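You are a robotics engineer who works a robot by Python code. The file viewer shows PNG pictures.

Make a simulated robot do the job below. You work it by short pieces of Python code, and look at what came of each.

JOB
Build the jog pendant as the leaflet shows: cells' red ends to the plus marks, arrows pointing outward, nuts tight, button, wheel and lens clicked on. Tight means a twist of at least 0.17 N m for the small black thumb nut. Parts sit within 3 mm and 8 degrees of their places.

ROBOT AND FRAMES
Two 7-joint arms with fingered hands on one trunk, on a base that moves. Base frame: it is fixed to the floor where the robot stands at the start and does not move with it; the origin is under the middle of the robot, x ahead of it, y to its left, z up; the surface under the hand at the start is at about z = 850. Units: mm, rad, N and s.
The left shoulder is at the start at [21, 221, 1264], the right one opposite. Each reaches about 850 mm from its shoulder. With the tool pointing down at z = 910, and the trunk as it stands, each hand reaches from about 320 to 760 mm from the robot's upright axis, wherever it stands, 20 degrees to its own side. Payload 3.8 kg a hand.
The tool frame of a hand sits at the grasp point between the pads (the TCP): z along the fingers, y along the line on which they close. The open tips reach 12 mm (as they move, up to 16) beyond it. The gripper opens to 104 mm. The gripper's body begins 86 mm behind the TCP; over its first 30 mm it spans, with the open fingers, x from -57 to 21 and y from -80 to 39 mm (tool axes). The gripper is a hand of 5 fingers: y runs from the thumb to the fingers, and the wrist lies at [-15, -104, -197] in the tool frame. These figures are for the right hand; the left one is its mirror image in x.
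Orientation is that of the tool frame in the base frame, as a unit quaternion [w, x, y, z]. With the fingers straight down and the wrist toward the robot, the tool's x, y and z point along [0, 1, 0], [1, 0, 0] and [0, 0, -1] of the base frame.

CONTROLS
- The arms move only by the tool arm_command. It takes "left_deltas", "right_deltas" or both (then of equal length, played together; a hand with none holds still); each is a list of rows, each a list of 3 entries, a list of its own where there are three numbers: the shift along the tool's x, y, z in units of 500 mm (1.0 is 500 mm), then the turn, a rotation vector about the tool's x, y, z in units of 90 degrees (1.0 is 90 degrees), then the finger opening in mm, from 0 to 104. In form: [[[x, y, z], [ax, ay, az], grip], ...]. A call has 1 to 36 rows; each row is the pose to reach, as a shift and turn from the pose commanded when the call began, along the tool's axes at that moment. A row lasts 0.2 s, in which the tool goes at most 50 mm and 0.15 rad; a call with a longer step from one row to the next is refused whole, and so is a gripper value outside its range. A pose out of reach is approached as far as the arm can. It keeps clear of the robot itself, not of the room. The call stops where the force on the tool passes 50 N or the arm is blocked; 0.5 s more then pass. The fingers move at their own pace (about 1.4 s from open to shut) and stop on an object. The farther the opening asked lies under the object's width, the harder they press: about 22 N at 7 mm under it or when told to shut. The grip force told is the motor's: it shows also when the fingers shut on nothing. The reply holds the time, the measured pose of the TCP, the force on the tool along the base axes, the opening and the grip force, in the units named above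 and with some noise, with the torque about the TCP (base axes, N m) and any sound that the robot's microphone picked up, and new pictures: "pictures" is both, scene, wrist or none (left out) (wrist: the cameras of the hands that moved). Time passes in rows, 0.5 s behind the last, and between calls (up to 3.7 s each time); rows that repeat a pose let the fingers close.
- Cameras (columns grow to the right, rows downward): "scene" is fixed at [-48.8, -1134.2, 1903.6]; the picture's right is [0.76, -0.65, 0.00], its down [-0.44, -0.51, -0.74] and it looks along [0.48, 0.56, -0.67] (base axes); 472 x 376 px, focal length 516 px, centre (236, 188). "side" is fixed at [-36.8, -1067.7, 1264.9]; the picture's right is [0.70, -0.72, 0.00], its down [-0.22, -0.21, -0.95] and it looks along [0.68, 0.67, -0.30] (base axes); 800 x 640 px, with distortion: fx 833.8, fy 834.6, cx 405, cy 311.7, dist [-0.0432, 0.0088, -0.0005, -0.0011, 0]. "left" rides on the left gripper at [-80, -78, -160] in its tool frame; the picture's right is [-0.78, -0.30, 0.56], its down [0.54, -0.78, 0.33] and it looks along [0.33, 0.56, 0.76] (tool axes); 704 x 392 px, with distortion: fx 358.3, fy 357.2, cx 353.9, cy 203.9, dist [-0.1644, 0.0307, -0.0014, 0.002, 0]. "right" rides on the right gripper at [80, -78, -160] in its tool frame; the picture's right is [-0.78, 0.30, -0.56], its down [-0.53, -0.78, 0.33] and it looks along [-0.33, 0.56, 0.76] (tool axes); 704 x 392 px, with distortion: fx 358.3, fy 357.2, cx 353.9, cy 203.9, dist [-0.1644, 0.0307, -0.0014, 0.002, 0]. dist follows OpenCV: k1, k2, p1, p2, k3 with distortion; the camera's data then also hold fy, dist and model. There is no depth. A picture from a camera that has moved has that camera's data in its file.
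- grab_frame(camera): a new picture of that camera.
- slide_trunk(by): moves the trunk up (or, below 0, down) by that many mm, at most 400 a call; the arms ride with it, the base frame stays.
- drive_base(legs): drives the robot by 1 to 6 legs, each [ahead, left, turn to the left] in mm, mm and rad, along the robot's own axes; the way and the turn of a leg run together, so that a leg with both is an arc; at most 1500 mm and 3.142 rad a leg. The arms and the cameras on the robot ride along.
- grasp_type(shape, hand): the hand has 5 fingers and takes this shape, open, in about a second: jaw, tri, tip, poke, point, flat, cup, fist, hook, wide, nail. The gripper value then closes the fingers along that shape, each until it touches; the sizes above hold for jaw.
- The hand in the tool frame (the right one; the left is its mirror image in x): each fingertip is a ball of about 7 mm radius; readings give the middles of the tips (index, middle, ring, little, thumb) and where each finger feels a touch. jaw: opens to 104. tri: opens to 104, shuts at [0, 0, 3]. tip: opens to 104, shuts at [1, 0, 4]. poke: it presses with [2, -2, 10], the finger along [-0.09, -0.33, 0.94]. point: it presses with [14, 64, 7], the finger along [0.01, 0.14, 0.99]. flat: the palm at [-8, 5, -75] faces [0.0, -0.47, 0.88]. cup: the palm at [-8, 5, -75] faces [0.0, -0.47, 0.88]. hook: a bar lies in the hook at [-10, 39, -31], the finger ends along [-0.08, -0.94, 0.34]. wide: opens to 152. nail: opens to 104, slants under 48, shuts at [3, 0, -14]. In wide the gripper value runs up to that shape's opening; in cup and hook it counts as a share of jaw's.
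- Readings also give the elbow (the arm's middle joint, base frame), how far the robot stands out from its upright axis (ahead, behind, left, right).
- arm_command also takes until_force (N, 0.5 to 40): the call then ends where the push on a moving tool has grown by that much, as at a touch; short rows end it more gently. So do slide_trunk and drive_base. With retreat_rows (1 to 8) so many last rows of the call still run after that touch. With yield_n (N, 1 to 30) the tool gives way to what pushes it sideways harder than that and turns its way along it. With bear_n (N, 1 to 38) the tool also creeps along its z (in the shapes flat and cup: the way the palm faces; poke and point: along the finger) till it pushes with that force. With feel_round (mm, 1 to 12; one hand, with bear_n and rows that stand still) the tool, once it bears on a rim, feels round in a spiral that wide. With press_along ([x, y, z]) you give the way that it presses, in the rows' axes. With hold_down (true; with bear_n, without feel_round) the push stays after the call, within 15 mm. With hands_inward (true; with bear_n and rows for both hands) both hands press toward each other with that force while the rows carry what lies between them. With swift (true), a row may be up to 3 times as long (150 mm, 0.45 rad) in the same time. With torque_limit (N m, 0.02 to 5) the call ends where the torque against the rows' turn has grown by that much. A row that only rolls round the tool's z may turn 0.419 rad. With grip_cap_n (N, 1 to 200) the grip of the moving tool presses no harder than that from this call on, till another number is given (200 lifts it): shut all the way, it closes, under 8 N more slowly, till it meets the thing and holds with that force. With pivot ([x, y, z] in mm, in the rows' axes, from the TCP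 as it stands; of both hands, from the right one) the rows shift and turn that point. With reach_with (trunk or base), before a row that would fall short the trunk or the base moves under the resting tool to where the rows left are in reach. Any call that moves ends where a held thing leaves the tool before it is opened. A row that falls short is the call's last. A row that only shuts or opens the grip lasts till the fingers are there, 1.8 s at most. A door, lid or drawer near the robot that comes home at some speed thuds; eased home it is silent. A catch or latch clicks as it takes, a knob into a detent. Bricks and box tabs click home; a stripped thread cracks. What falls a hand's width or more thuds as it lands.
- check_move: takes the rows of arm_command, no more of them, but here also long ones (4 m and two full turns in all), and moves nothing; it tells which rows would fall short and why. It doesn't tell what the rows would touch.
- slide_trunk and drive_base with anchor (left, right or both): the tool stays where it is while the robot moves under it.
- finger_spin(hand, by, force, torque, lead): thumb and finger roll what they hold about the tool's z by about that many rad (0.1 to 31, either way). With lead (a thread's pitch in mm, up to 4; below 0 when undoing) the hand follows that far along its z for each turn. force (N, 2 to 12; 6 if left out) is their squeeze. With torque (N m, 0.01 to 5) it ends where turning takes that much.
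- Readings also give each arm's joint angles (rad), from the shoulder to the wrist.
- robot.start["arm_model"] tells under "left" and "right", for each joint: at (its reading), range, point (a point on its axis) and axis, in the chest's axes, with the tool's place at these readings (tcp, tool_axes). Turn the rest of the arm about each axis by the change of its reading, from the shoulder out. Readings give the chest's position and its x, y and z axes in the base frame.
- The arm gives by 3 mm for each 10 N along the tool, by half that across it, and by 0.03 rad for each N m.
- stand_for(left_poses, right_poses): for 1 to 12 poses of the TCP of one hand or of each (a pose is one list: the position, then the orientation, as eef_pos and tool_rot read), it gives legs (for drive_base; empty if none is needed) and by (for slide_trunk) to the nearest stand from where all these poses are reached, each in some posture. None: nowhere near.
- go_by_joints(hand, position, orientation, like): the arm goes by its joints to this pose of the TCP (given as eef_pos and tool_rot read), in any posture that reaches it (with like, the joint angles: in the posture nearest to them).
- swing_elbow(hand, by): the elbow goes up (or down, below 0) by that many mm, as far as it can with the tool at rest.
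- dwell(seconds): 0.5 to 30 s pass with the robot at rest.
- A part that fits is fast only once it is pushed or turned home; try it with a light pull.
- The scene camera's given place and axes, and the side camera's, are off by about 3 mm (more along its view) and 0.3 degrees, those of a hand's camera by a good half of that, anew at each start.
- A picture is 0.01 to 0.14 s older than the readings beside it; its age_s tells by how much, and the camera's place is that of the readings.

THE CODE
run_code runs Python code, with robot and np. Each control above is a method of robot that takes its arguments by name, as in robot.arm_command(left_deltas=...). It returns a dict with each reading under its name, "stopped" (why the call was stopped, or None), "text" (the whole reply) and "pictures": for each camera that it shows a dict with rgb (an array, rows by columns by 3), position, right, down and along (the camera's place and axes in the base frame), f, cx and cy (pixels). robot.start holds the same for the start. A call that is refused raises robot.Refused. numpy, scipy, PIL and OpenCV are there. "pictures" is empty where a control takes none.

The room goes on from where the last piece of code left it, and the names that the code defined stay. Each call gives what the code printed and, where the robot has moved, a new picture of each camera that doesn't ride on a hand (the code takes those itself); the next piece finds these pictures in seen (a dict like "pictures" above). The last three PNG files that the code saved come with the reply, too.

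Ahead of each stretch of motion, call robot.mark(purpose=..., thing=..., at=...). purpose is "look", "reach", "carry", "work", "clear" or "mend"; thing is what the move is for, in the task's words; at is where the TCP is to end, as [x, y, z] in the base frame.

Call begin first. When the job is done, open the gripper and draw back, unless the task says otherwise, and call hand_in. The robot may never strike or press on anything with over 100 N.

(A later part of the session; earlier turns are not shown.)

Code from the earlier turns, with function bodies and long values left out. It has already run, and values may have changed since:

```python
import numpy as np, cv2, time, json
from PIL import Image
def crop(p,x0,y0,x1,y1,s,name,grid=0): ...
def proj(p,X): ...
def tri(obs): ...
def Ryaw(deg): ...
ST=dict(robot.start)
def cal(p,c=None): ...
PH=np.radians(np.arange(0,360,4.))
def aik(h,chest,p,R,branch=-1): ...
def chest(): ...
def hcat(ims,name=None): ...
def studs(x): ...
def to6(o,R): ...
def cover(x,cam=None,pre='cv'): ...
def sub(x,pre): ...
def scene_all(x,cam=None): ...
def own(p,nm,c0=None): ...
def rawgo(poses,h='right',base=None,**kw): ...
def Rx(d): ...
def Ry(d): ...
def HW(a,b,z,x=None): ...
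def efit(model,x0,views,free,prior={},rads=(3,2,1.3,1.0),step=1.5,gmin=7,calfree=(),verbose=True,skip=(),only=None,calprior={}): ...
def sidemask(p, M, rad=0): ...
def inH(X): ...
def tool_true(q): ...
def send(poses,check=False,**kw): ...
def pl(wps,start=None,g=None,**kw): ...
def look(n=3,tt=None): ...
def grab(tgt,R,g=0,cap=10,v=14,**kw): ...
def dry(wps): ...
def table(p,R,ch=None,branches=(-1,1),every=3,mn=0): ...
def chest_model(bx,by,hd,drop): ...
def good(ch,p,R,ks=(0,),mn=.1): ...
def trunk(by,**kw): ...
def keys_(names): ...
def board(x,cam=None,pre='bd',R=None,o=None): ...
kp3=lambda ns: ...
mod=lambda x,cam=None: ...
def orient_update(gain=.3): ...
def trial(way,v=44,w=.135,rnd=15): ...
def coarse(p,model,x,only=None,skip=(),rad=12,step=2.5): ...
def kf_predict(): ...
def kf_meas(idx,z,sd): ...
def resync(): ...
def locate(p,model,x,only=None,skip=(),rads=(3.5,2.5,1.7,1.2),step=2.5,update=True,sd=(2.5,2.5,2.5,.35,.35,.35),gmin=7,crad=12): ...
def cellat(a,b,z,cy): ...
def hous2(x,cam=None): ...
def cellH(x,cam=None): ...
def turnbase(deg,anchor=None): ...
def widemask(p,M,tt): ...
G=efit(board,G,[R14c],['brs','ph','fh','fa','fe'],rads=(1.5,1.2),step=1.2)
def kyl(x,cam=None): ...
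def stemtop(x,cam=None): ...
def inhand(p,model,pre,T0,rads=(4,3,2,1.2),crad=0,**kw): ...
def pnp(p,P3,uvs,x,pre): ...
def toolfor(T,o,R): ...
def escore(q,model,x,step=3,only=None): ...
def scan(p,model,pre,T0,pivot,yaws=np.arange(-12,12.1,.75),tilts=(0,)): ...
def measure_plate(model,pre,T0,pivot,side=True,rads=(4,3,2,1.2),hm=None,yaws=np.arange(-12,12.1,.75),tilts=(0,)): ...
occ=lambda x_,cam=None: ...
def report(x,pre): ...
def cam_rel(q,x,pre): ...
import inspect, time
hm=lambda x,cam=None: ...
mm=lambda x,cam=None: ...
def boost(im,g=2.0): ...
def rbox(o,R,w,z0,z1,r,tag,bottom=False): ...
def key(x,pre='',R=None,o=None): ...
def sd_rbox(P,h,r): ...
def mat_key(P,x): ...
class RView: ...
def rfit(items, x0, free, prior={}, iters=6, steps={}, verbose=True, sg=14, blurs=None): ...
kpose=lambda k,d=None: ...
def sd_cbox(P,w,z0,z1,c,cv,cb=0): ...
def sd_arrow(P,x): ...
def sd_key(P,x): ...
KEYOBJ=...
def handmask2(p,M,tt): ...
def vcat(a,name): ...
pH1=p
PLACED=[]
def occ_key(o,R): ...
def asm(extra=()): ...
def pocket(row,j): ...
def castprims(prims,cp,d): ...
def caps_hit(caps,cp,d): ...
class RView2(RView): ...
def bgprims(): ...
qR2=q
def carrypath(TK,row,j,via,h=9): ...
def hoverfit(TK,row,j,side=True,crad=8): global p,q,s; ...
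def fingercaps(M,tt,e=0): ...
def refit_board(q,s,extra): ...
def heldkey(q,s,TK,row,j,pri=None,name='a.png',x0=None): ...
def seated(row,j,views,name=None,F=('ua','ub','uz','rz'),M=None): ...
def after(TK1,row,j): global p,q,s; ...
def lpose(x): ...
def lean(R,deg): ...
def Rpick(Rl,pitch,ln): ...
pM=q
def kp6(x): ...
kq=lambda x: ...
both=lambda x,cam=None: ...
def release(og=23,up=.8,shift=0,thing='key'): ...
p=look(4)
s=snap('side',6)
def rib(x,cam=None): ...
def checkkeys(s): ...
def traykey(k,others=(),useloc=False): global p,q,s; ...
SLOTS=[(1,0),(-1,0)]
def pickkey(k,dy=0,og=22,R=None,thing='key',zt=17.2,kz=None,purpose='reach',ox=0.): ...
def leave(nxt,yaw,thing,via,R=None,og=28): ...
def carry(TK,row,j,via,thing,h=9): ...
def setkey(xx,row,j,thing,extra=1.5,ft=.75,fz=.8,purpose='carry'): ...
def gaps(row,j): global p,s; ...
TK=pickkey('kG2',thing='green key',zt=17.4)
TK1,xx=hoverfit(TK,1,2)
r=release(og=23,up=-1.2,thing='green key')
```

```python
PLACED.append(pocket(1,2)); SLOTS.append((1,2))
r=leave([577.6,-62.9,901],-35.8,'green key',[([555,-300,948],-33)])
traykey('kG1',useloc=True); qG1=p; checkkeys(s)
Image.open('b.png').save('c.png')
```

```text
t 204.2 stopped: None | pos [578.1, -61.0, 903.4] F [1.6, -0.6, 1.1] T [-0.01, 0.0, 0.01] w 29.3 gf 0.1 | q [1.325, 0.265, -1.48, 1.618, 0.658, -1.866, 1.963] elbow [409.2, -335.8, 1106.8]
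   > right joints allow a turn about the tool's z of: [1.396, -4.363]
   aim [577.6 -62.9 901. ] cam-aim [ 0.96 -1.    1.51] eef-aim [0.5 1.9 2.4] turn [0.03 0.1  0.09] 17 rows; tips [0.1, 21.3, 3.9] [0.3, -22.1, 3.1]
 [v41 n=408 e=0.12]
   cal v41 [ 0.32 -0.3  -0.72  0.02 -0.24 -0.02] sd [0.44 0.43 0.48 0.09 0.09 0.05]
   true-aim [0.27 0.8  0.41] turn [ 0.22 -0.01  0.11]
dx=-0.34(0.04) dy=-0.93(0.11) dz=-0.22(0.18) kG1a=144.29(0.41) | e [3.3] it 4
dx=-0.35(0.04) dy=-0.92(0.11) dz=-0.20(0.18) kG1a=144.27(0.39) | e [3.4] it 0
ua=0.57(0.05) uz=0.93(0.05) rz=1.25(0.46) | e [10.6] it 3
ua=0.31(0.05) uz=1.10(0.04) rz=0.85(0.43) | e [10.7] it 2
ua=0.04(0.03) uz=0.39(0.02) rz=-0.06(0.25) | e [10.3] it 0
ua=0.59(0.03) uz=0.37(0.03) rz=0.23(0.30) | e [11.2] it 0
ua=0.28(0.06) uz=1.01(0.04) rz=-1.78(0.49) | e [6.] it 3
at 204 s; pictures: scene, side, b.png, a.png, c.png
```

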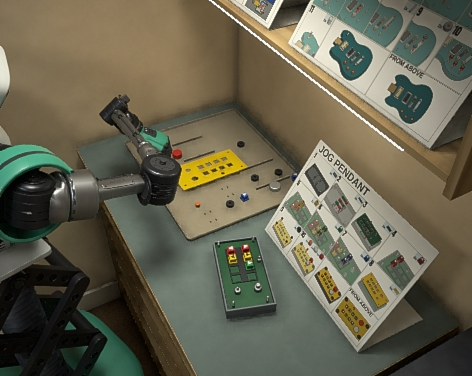

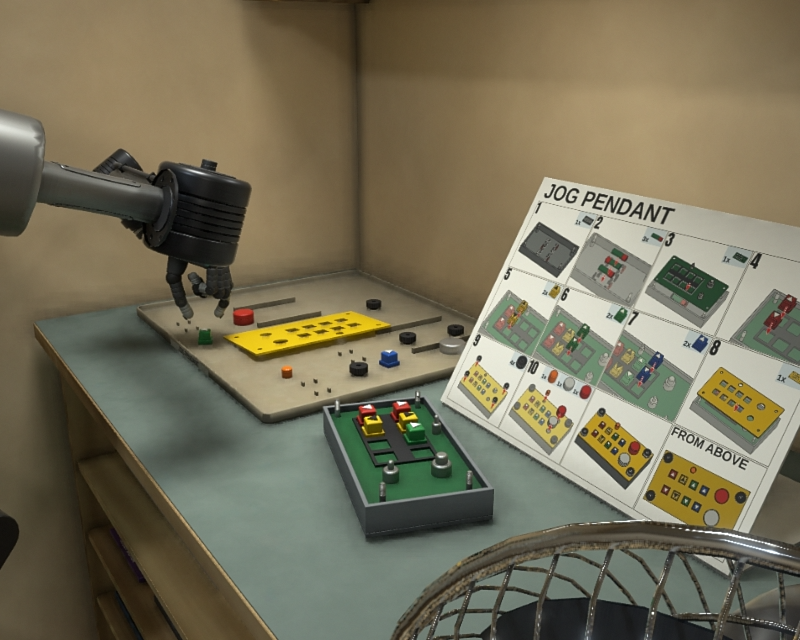

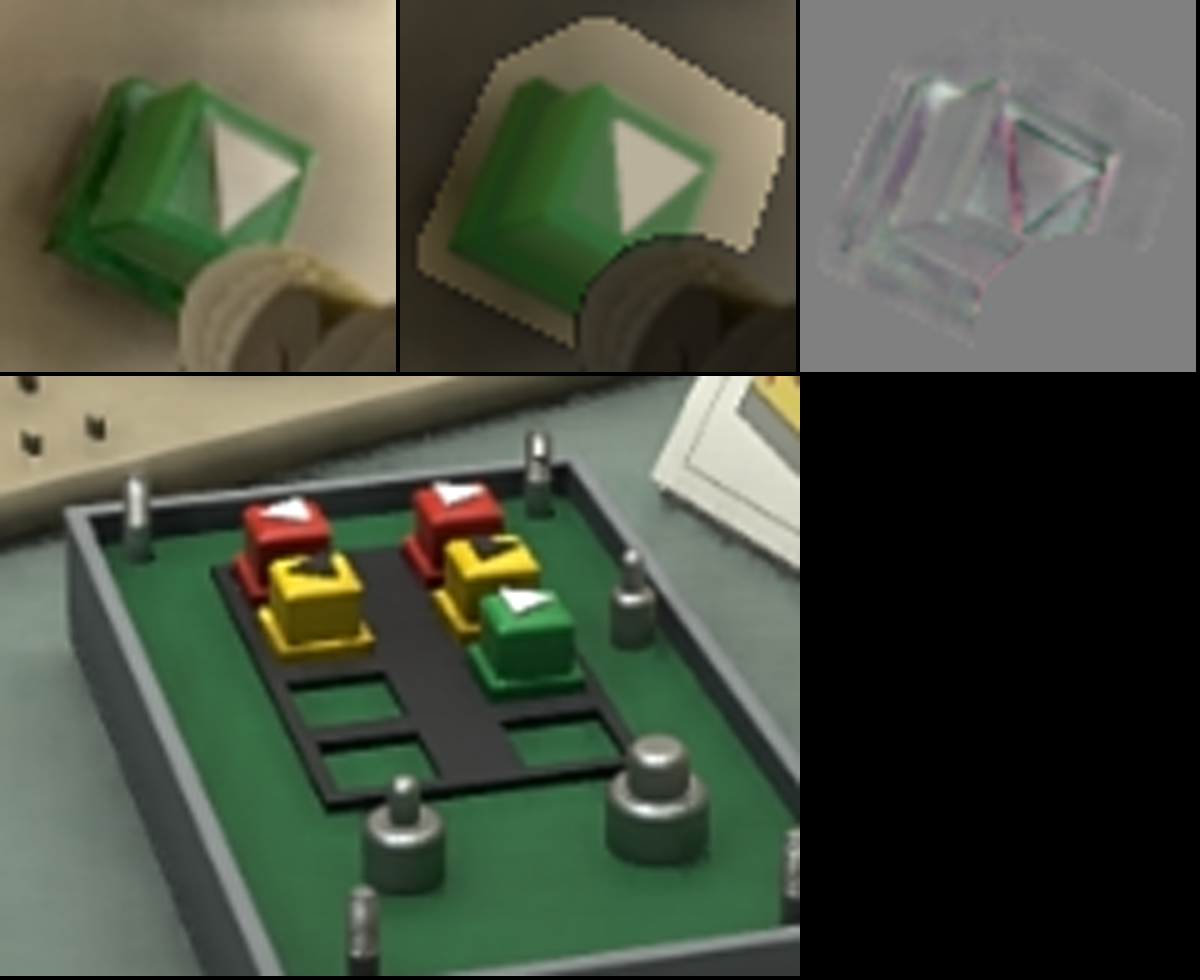

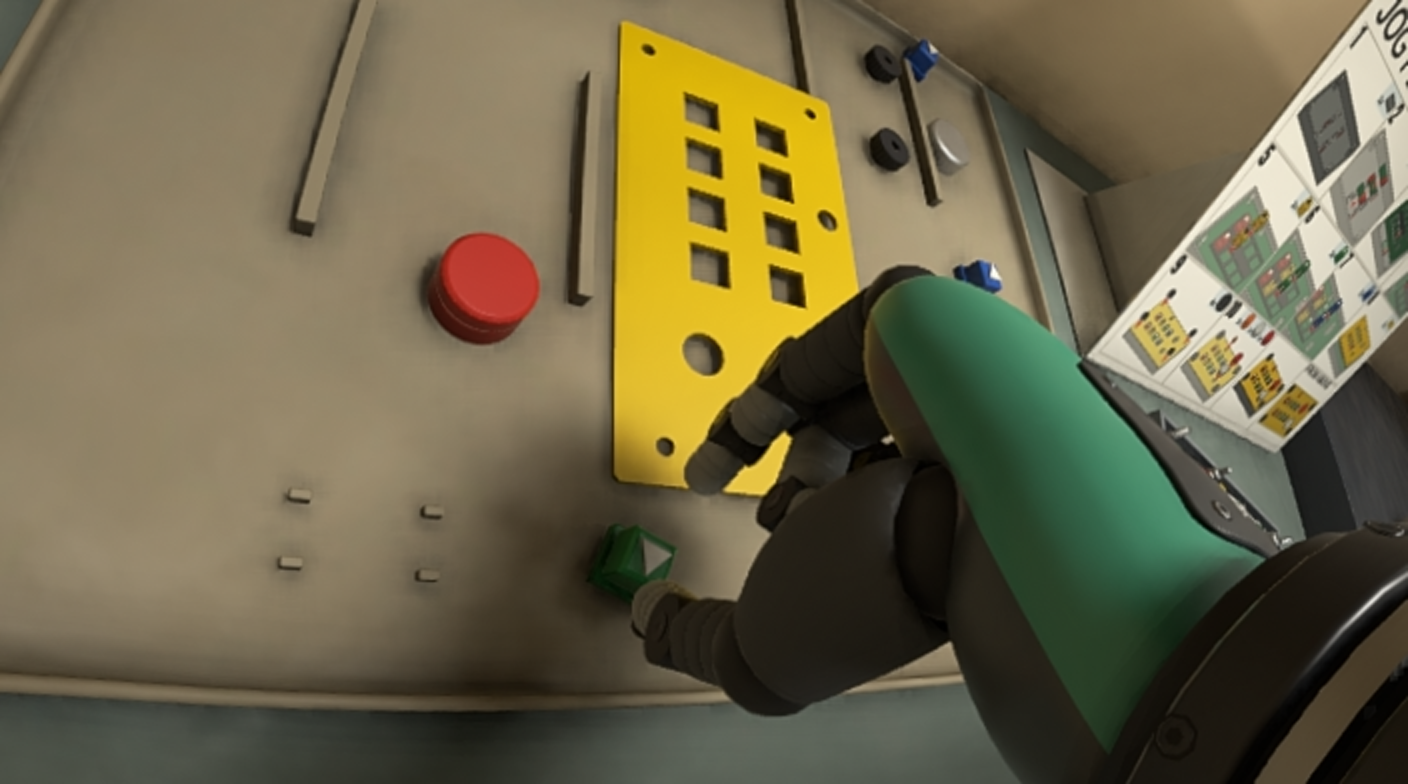

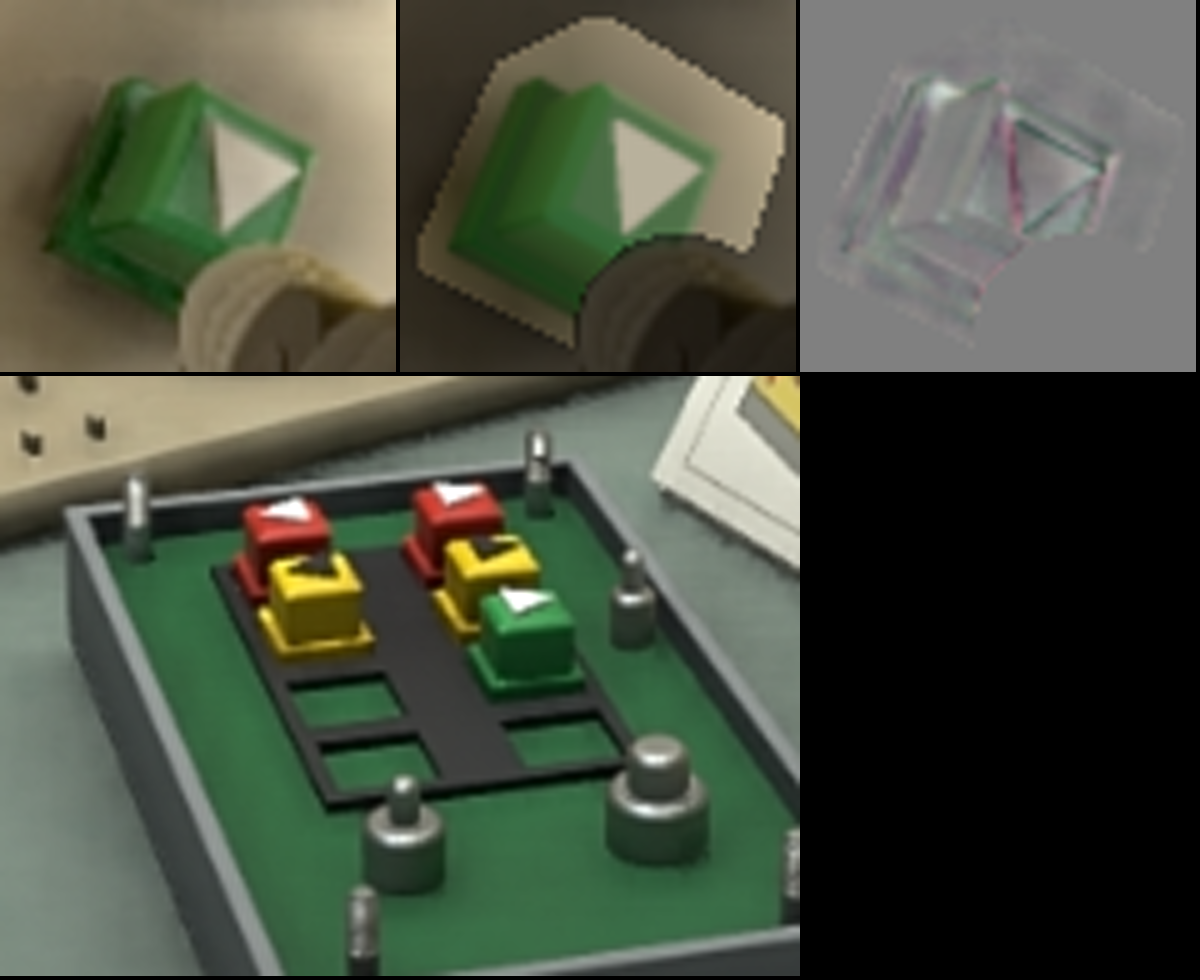

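```python
TK=pickkey('kG1',dy=-180,thing='green key',zt=17.3); resync()
r=carry(TK,-1,2,[([572,-95,932],-35),([535,-320,952],-32)],'green key',h=11)
TK1,xx=hoverfit(TK,-1,2)
```

```text
t 206.8 stopped: None | pos [577.8, -63.4, 874.0] F [0.0, -0.2, 0.5] T [0.03, 0.01, -0.01] w 10.8 gf 12.4 | q [1.279, 0.269, -1.508, 1.597, 0.618, -1.82, 1.977] elbow [408.3, -335.4, 1091.7]
   > right_mean force: [-0.01, 0.07, -0.07]
   > right_touch: [[1.0, 7.4, 3.4], -, -, -, [0.2, -8.2, 3.5]]
   > right joints allow a turn about the tool's z of: [1.396, -3.84]
   aim [577.66 -63.44 874.  ] cam-aim [-0.23 -1.16  0.  ] eef-aim [0.14 0.04 0.  ] turn [0.14 0.08 0.03] 7 rows; tips [0.9, 11.6, 3.5] [-0.4, -13.0, 3.0]
t 210.3 stopped: None | pos [493.6, -514.5, 903.8] F [0.7, -0.5, 0.0] T [-0.04, -0.03, -0.02] w 11.2 gf 11.5 | q [1.192, 1.848, -1.482, 2.251, 0.747, -0.979, 1.393] elbow [118.1, -604.7, 1219.2]
   > right_touch: [[0.9, 7.4, 4.5], -, -, -, [1.0, -8.4, 2.8]]
   > right joints allow a turn about the tool's z of: [1.92, -0.698]
   aim [ 493.52 -514.25  904.47] cam-aim [ 0.57 -1.86 -0.76] eef-aim [ 0.08 -0.25 -0.67] turn [-0.    0.01  0.16] 15 rows; tips [0.9, 11.6, 3.5] [0.8, -13.3, 2.7]
 [v42 n=325 e=0.21]
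   cal v42 [ 1.06  0.3   1.1   0.11 -0.01 -0.13] sd [0.73 0.63 0.25 0.16 0.18 0.1 ]
   true-aim [ 0.24 -1.58 -0.25] turn [-0.05 -0.02  0.16]
   expected {'ua': 1.48, 'ub': -1.65, 'uz': 10.43, 'ra': -0.02, 'rb': -0.04, 'rz': 0.17}
ua=1.71(0.08) ub=-1.42(0.06) uz=11.14(0.06) ra=1.24(0.21) rb=2.43(0.28) rz=0.98(0.23) | e [6.1 6.9] it 4
ua=1.85(0.10) ub=-1.43(0.07) uz=11.13(0.07) ra=1.19(0.24) rb=1.75(0.33) rz=1.26(0.27) | e [5.7 6.6] it 2
ua=1.84(0.10) ub=-1.43(0.07) uz=11.11(0.07) ra=1.22(0.24) rb=1.80(0.33) rz=1.22(0.27) | e [5.6 6.5] it 2
   in tool [ 1.92  0.16 15.42]
at 210 s; pictures: scene, side, b.png, a.png
```

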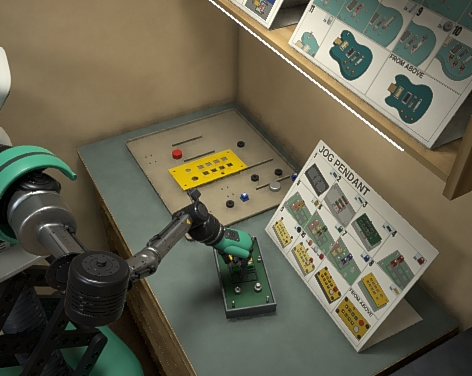

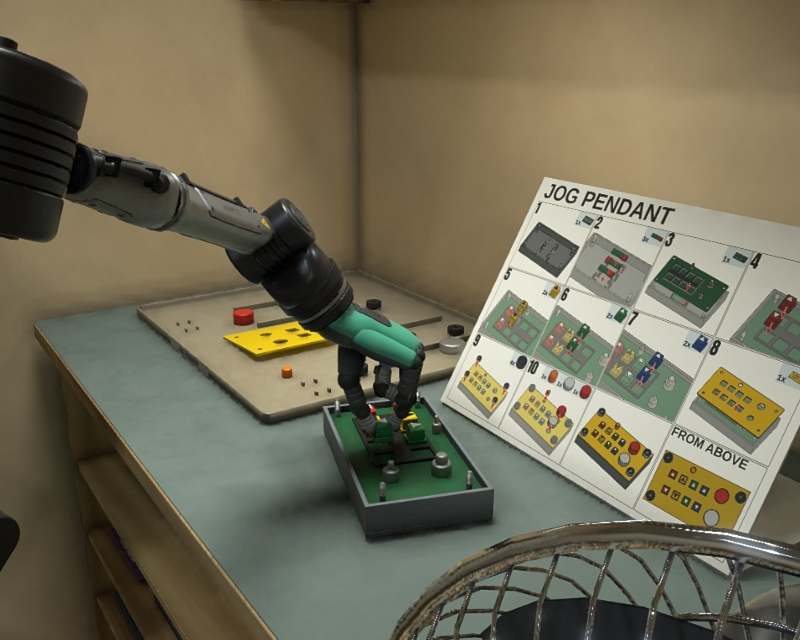

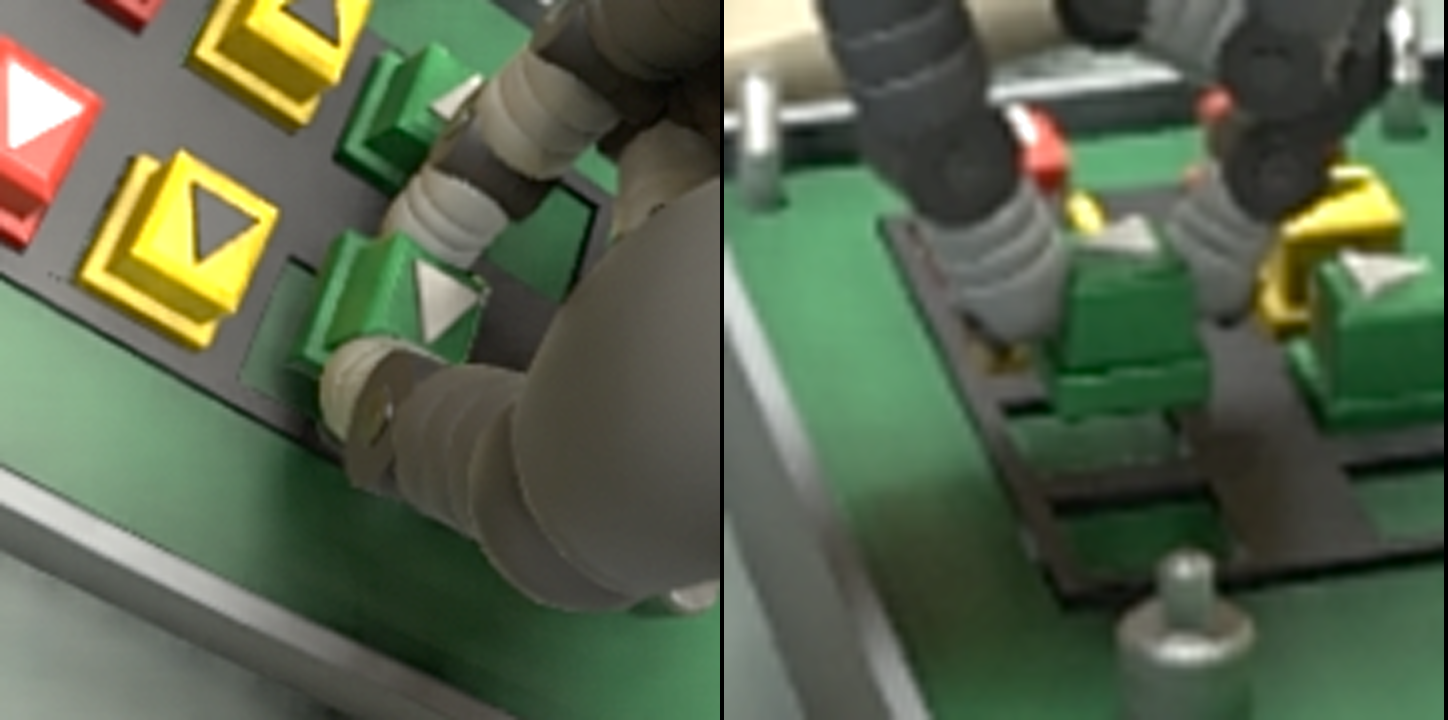

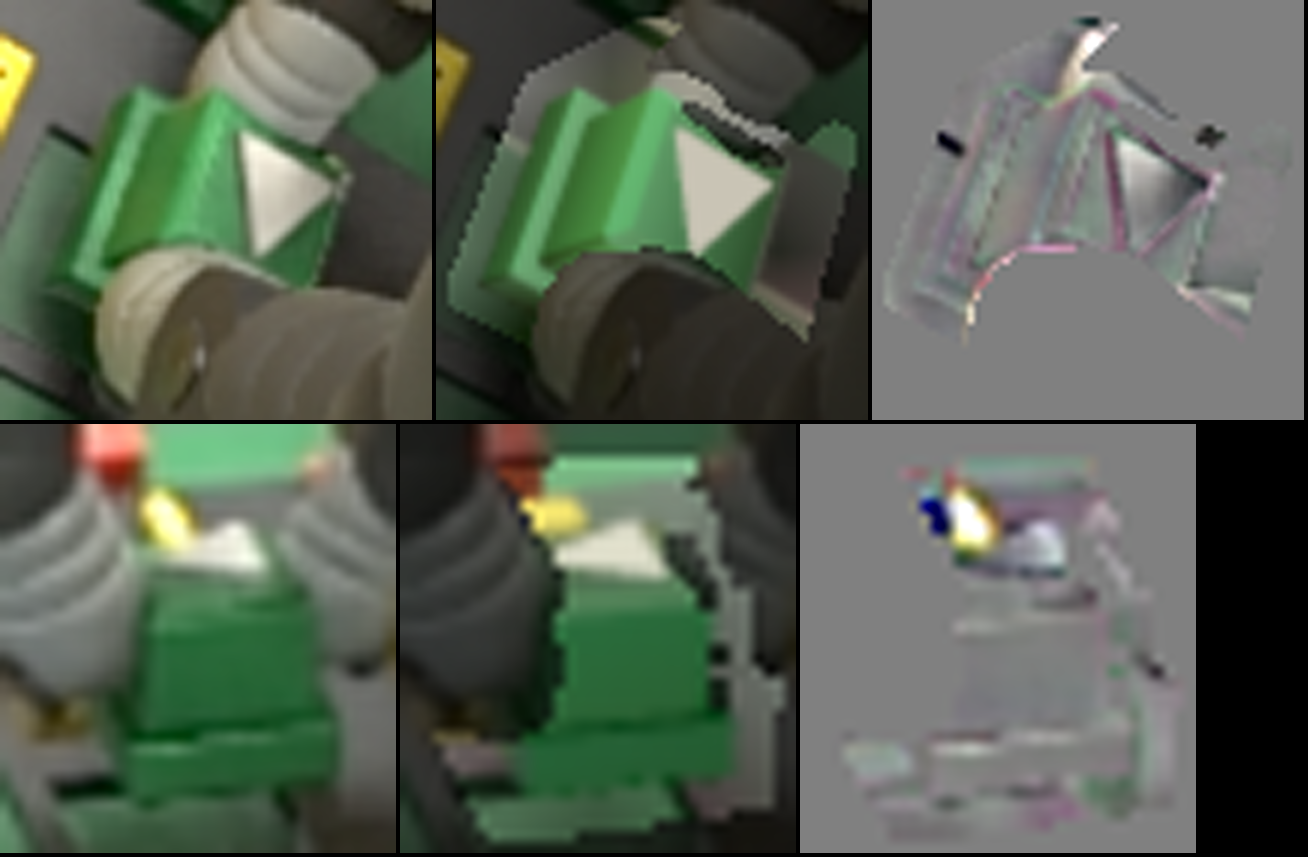

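```python
xx['ua']-=.05; xx['ub']+=.05
r,tp=setkey(xx,-1,2,'green key',ft=.7,fz=.6,extra=1.1)
TK2,x2=after(TK1,-1,2)
```

```text
t 212.4 stopped: stopped in row 7 (right hand): the force on the tool changed by as much as was asked; the commanded pose now lies on the row's line, as far along as the tool got | pos [492.3, -512.4, 893.9] F [0.8, -0.2, 1.3] T [0.04, 0.0, 0.01] w 11.0 gf 11.5 | q [1.175, 1.826, -1.503, 2.262, 0.668, -1.004, 1.464] elbow [126.8, -603.3, 1217.5]
   > right_touch: [[1.1, 8.3, 3.0], -, -, -, [0.7, -8.6, 3.1]]
   > right joints allow a turn about the tool's z of: [1.92, -0.698]
   > stopped in row 7 (right hand): the force on the tool changed by as much as was asked; the commanded pose now lies on the row's line, as far along as the tool got
   aim [ 492.93 -513.93  891.71] cam-aim [-1.26 -0.56  3.41] eef-aim [-0.63  1.53  2.19] turn [-0.06  0.1   0.09] 7 rows; tips [0.9, 11.6, 3.5] [0.8, -13.3, 2.7]
   planned seat [ 492.93 -513.93  892.81]
 [v43 n=316 e=0.23]
   cal v43 [-0.18  0.33 -0.18 -0.17 -0.06 -0.24] sd [0.69 0.57 0.27 0.15 0.17 0.1 ]
   true-aim [-0.89  0.31 -0.23] turn [0.01 0.28 0.11]
   expected {'ua': -0.95, 'ub': -0.26, 'uz': 1.46, 'ra': 0.27, 'rb': 0.83, 'rz': 0.45}
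ua=-1.02(0.09) ub=-0.18(0.07) uz=1.39(0.04) ra=0.86(0.23) rb=1.39(0.32) rz=-0.15(0.25) | e [5.6 4.5] it 4
ua=-1.01(0.11) ub=-0.16(0.07) uz=1.37(0.05) ra=1.00(0.26) rb=1.47(0.36) rz=-0.24(0.29) | e [5.6 4.3] it 2
   in tool [ 2.02  0.1  15.51]
at 212 s; pictures: scene, side, b.png, a.png
```

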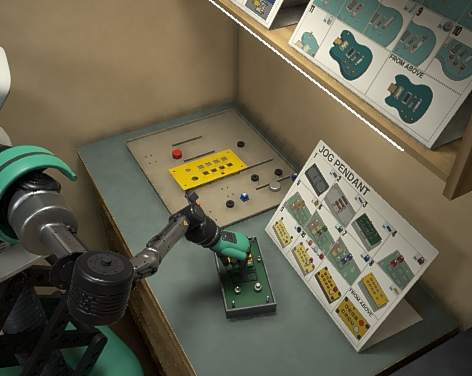

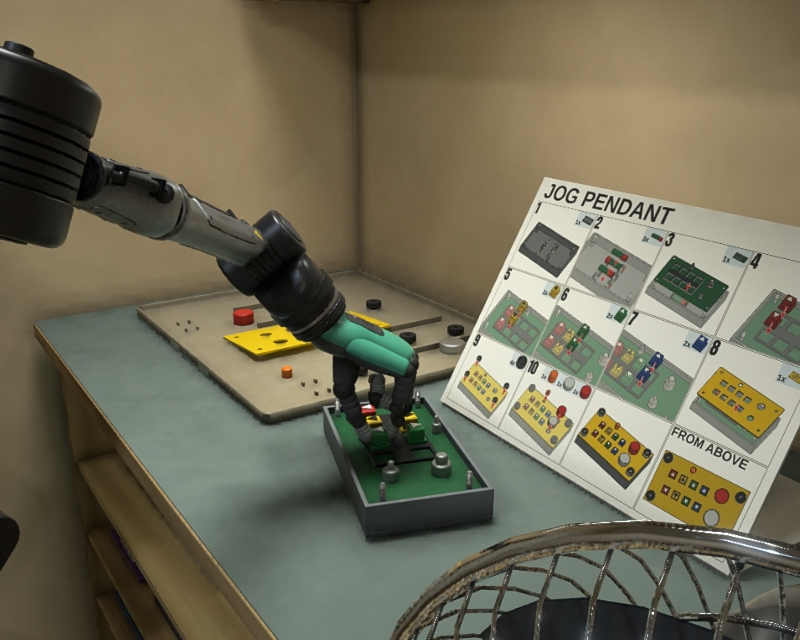

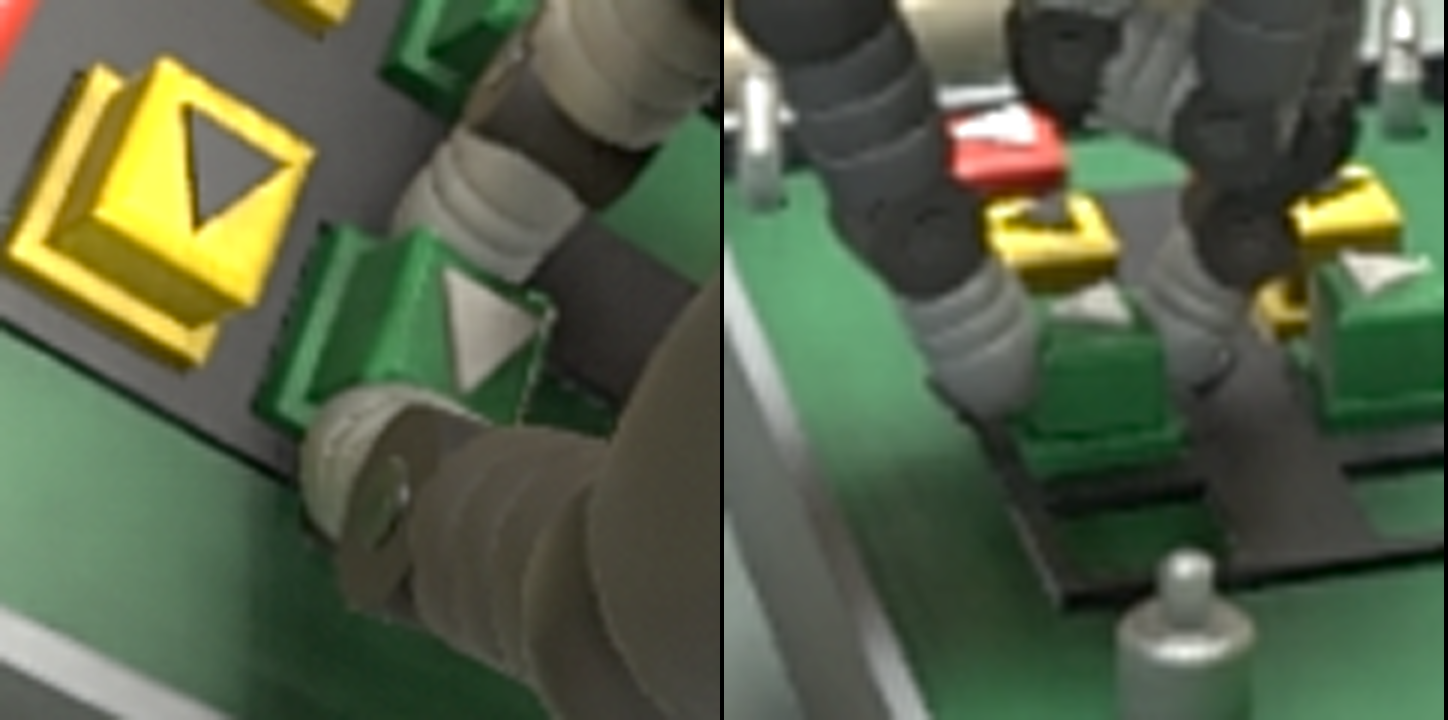

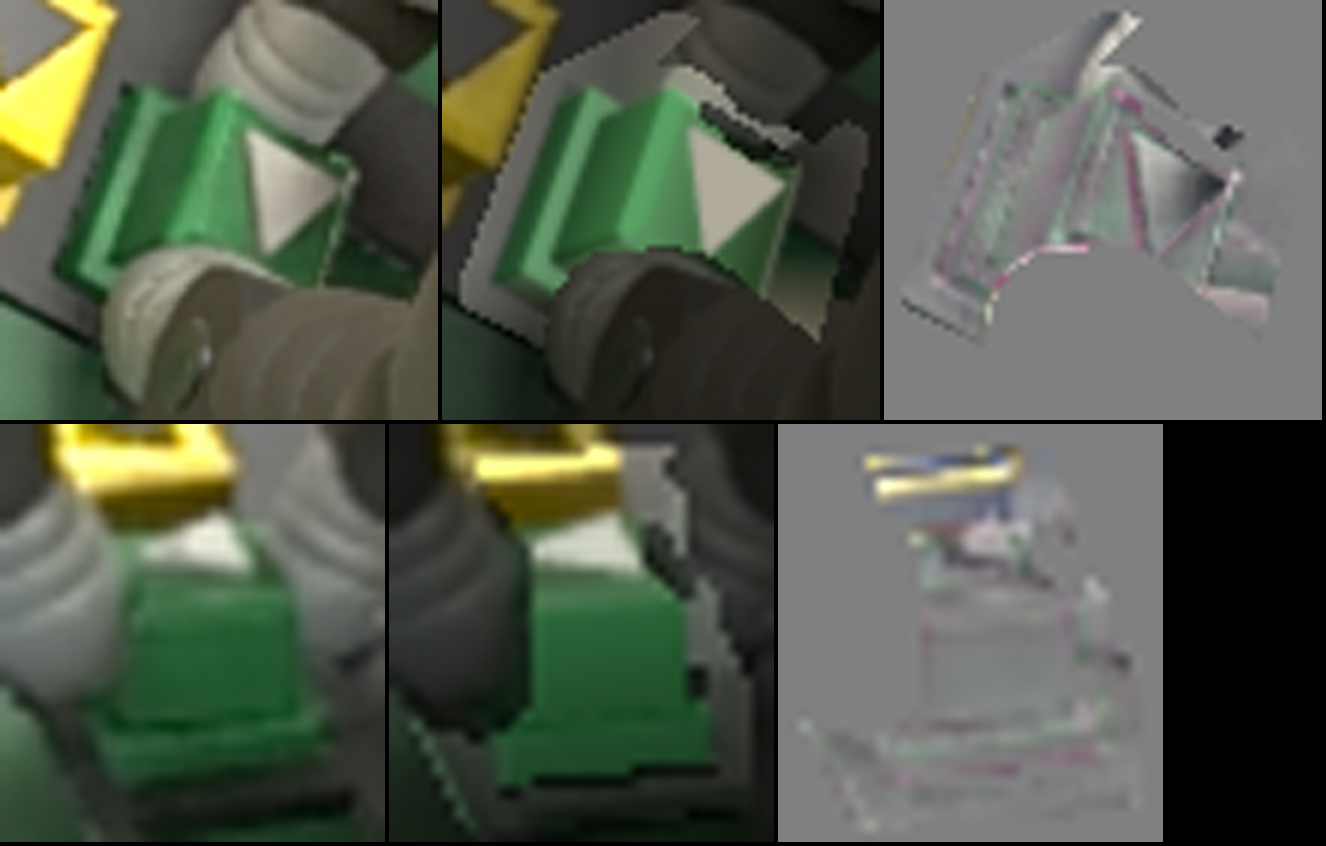

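```python
r=release(og=23,up=-.5,thing='green key')
assert not r.get('right_touch')
gaps(-1,2); x=seated(-1,2,[s],F=('ua','uz','rz'))
qH1=cal(own(pH1,'v24')); qH1['mask']=pH1['mask']
VW=[qG1,qR2,pM,qH1]
c=tri([(qG1,np.array([461.,30.])),(qR2,np.array([514.,113.])),(pM,np.array([275.5,29.5]))]); print(c)
ims=[]
for v in VW:
    uv=proj(v,np.array([879,-352,866.])).astype(int); ims.append(crop(boost(v['rgb'],1.4),uv[0]-20,max(0,uv[1]-20),uv[0]+20,uv[1]+20,10,'tmp_.jpg'))
hcat(ims,'a.png');
```

```text
t 214.0 stopped: None | pos [491.9, -512.0, 893.3] F [0.7, -0.1, 0.1] T [0.0, -0.03, 0.02] w 21.3 gf 0.1 | q [1.173, 1.826, -1.504, 2.262, 0.667, -1.004, 1.464] elbow [121.6, -605.4, 1216.7]
   > right joints allow a turn about the tool's z of: [1.92, -0.698]
   aim [ 492.03 -513.62  893.78] cam-aim [ 0.21  0.21 -0.79] eef-aim [-0.13  1.62 -0.48] turn [-0.06  0.12  0.22] 2 rows; tips [0.2, 17.9, 4.0] [0.2, -19.3, 3.3]
   touch None
ua=-0.40(0.08) uz=0.91(0.06) rz=2.30(0.78) | e [5.8] it 3
(array([ 876.14, -353.58,  866.34]), [array([0.3, 0. ]), array([-0.3, -0.2]), array([0., 0.])])
at 214 s; pictures: scene, side, b.png, a.png
```

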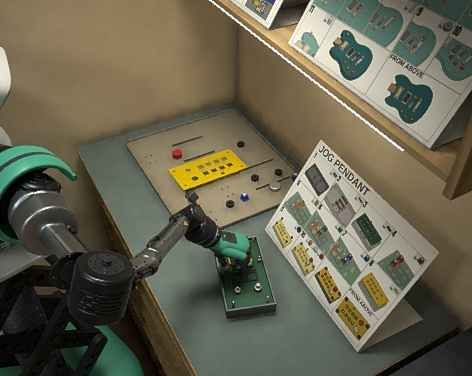

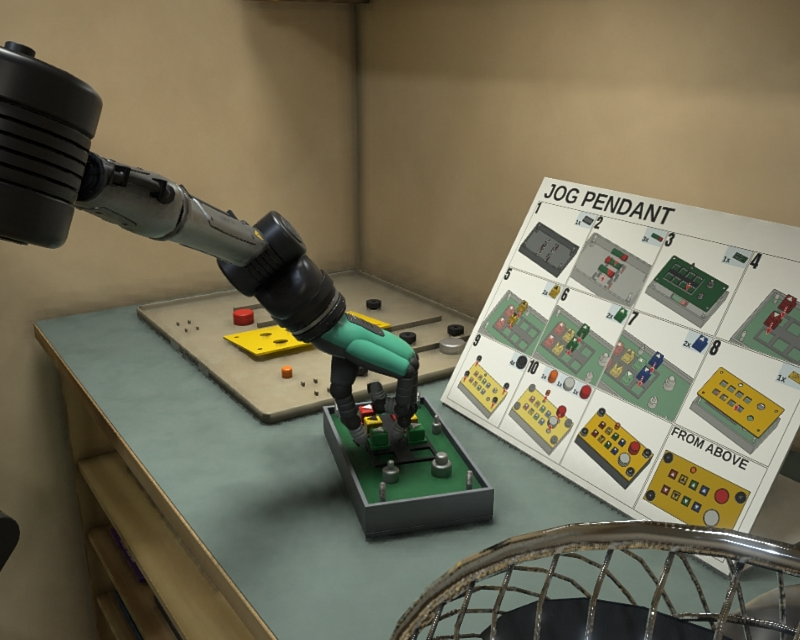

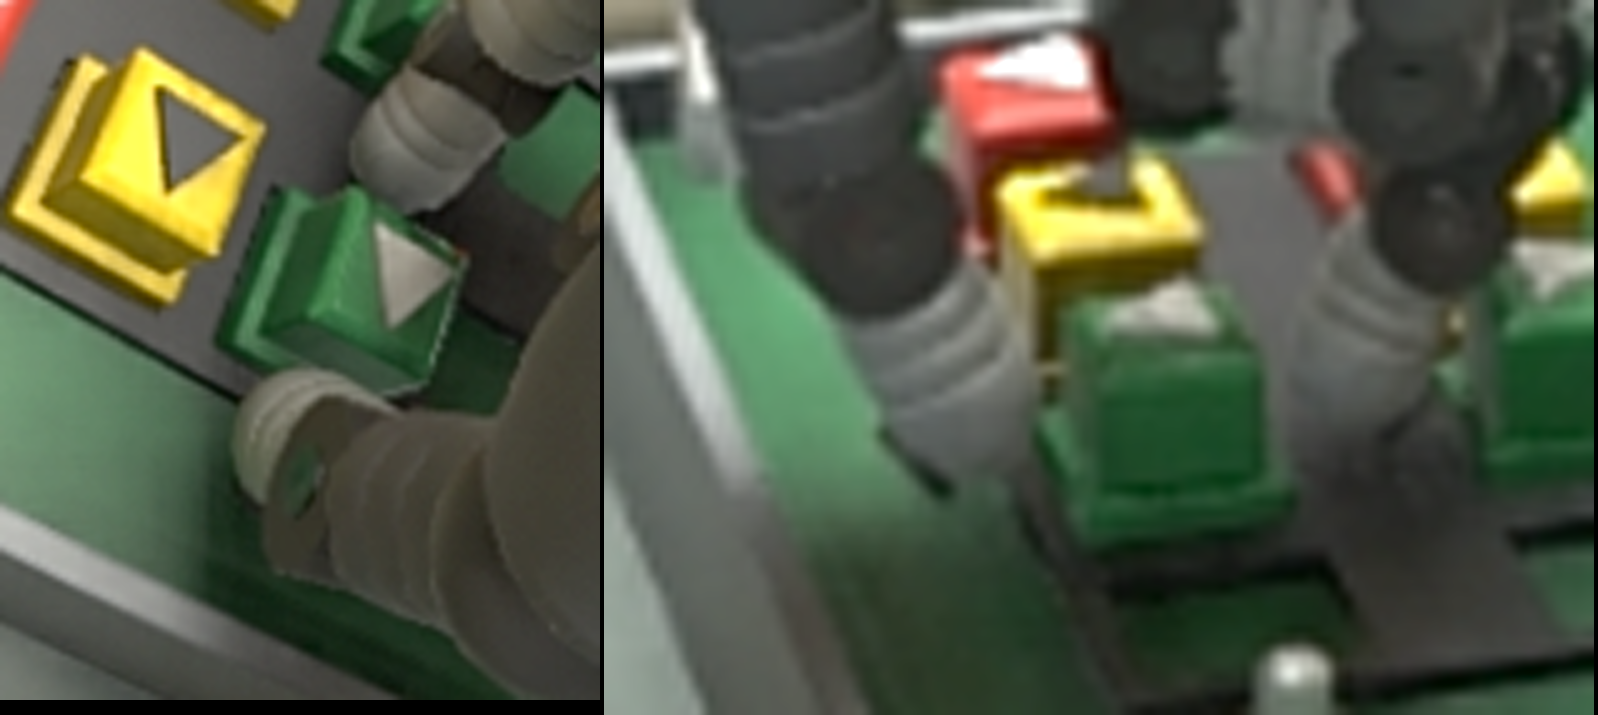

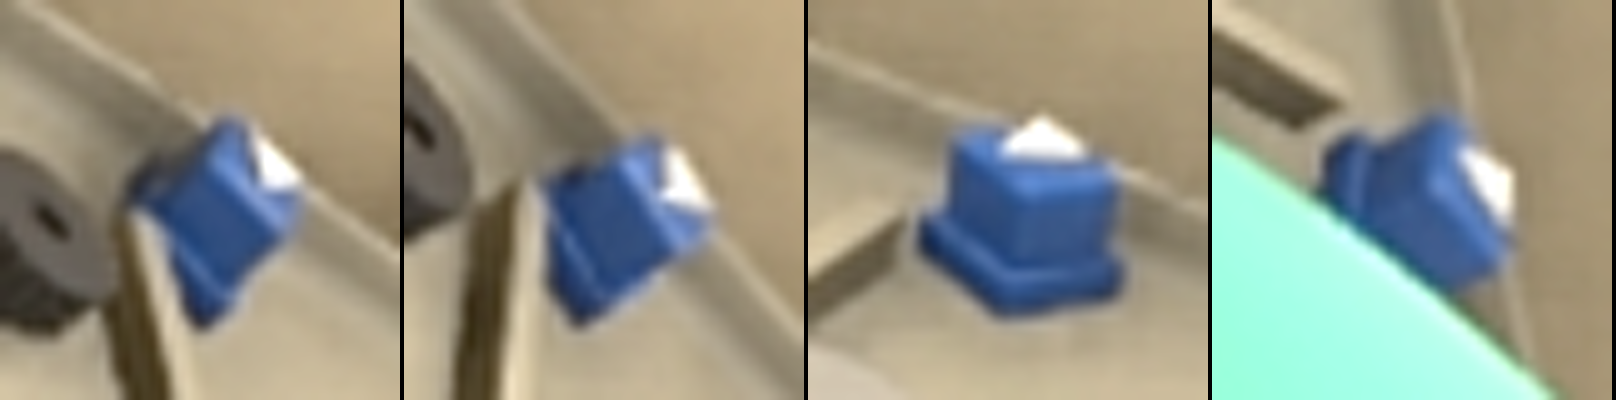

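```python
PLACED.append(pocket(-1,2)); SLOTS.append((-1,2))
res=[]
for a0 in(-25,65,155,-115):
    x=dict(G,kB2x=876.1,kB2y=-353.6,kB2a=a0)
    for it in range(2):
        items=[(RView2(v,*kpose('kB2')(x),KEYOBJ,x,cell=7,pad=3),kpose('kB2')) for v in VW[:3]]
        x=rfit(items,x,['kB2x','kB2y','kB2a'],steps=dict(kB2a=2.5,kB2x=.4,kB2y=.4),iters=6,sg=[45,30][it],verbose=it>0)
    e=[np.mean(np.minimum((v.e**2).sum(1),80**2))**.5 for v,_ in items]; print(a0,np.round(e,1)); res.append((sum(e),x,items))
vcat([hcat([v.show(6,1.1)[:,:v.I.shape[1]*12+8] for v,_ in it_]) for _,_,it_ in res],'a.png')
```

```text
kB2x=879.09(0.07) kB2y=-353.00(0.06) kB2a=-38.11(0.50) | e [ 9.  10.   5.6] it 5
-25 [24.7 25.2 16.4]
kB2x=878.81(0.07) kB2y=-352.74(0.06) kB2a=52.36(0.50) | e [9.  9.2 5.8] it 4
65 [24.  24.  16.9]
kB2x=878.44(0.05) kB2y=-352.93(0.06) kB2a=140.93(0.47) | e [8.3 8.7 5.7] it 3
155 [22.9 22.4 14.6]
kB2x=878.66(0.07) kB2y=-353.07(0.06) kB2a=-128.91(0.48) | e [8.5 8.9 5.6] it 5
-115 [24.  23.5 16.1]
at 214 s; pictures: a.png
```

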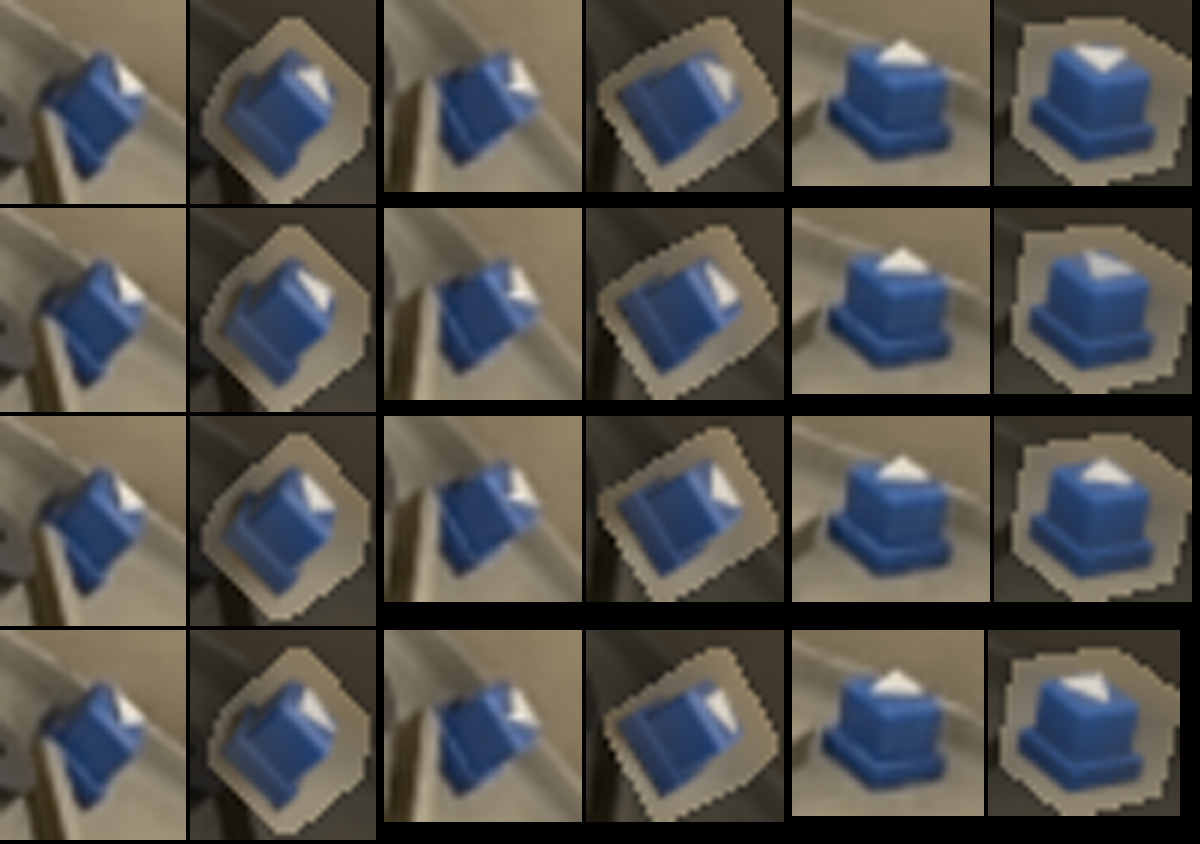

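```python
G.update(kB2x=878.5,kB2y=-352.9,kB2a=141.)
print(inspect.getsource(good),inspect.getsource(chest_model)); print(ST['robot x, y, heading'],ST['chest position'],ST['trunk travel left (down, up)'],ST['stands out'],ST['left_eef_pos'])
bx,by,hd=ST['robot x, y, heading']; print(chest()[0],chest_model(bx,by,np.degrees(hd),64)[0])
def marg(ch,p,R,zmin=960):
    R=Ryaw(R) if np.isscalar(R) else R; r_=aik('right',ch,np.array(p,float),R,-1)
    if r_ is None: return '   --   '
    o,el=r_; m=np.array(o[0][1]); ok=(m>.08)&(el[:,2]>zmin)&(np.degrees(PH)<150)
    return '%.2f/%3d'%(m[ok].max(),ok.sum()*np.degrees(PH[1]-PH[0])) if ok.any() else '  lim   '
T_={'kB2 pick':([878.5,-352.9,874],-39),'kB2 p-6':([878.5,-352.9,874],Ryaw(-39)@Rx(-6)),'kB1':([702,-318,874],-6),'near blue':(pocket(-1,3)[0]+[0,0,17],-31),'far blue':(pocket(1,3)[0]+[0,0,17],-31),
 'cover pick':([700,-195,872],78),'cover place':(HW(45,0,900),149),
 'nut782':([782,-275,868],0),'nut856':([856,-302,868],0),'nut861':([861,-120,868],15),'wheel':([802,-342,868],0)}
for a,b in studs(G): T_['stud%d,%d'%(a,b)]=(HW(a,b,897),0)
for hdg in(np.degrees(hd),15):
    print('heading',hdg,'drop ',(64,100,130,160,195))
    for k,(P_,R_) in T_.items(): print('%-12s'%k,[marg(chest_model(bx,by,hdg,d),P_,R_) for d in(64,100,130,160,195)])
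```

```text
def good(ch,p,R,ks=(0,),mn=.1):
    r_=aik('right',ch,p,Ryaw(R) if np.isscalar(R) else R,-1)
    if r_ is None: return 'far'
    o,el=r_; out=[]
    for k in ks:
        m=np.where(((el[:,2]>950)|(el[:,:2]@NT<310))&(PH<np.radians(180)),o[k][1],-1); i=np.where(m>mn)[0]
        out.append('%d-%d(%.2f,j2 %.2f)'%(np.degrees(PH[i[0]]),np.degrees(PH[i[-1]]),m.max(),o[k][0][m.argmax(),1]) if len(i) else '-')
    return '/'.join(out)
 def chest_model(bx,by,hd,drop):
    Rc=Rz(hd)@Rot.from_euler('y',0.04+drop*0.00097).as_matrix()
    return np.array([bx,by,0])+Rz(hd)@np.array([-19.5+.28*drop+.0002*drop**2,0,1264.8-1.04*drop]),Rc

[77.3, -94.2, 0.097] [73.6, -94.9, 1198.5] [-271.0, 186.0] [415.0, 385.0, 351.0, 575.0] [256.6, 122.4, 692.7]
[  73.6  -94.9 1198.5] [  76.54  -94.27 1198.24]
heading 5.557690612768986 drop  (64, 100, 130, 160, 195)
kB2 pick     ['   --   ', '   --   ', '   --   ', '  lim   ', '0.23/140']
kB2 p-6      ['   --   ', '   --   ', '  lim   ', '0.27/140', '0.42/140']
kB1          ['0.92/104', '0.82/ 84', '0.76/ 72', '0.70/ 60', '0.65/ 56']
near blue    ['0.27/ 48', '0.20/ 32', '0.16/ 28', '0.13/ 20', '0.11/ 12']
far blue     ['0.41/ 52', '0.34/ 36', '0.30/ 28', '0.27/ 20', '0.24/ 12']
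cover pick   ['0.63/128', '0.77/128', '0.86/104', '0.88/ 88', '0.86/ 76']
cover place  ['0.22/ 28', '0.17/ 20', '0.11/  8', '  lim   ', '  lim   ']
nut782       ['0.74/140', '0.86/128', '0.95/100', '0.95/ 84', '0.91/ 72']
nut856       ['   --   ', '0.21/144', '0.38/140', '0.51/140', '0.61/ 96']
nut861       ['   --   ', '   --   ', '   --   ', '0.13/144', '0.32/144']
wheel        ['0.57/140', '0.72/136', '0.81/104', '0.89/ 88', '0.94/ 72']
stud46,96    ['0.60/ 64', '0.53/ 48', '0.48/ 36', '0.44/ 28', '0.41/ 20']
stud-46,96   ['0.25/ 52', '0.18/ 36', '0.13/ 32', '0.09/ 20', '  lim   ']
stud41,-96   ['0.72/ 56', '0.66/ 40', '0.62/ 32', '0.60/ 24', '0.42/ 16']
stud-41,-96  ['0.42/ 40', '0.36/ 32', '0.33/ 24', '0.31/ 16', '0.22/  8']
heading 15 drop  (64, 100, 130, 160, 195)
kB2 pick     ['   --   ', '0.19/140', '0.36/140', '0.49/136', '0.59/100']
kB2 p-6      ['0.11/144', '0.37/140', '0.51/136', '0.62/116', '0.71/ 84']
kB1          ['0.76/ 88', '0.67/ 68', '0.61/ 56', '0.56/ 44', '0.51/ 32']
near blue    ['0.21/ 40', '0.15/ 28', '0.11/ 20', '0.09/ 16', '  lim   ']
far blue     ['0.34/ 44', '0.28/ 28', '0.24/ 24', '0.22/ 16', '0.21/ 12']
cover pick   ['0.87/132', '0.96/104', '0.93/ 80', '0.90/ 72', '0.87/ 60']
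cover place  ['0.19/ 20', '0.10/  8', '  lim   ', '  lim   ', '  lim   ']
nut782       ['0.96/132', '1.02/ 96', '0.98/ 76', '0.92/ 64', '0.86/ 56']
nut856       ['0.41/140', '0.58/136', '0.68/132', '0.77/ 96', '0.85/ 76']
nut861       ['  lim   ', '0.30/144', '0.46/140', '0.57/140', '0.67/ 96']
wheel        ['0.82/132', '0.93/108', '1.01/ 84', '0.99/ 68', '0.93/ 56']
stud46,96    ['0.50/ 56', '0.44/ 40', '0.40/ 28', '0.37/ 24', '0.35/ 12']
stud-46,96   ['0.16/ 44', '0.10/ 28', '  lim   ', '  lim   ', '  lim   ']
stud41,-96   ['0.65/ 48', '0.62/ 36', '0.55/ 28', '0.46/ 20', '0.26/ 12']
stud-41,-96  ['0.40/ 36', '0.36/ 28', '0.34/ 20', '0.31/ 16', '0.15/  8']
at 214 s; pictures: none, as the robot has not moved
```

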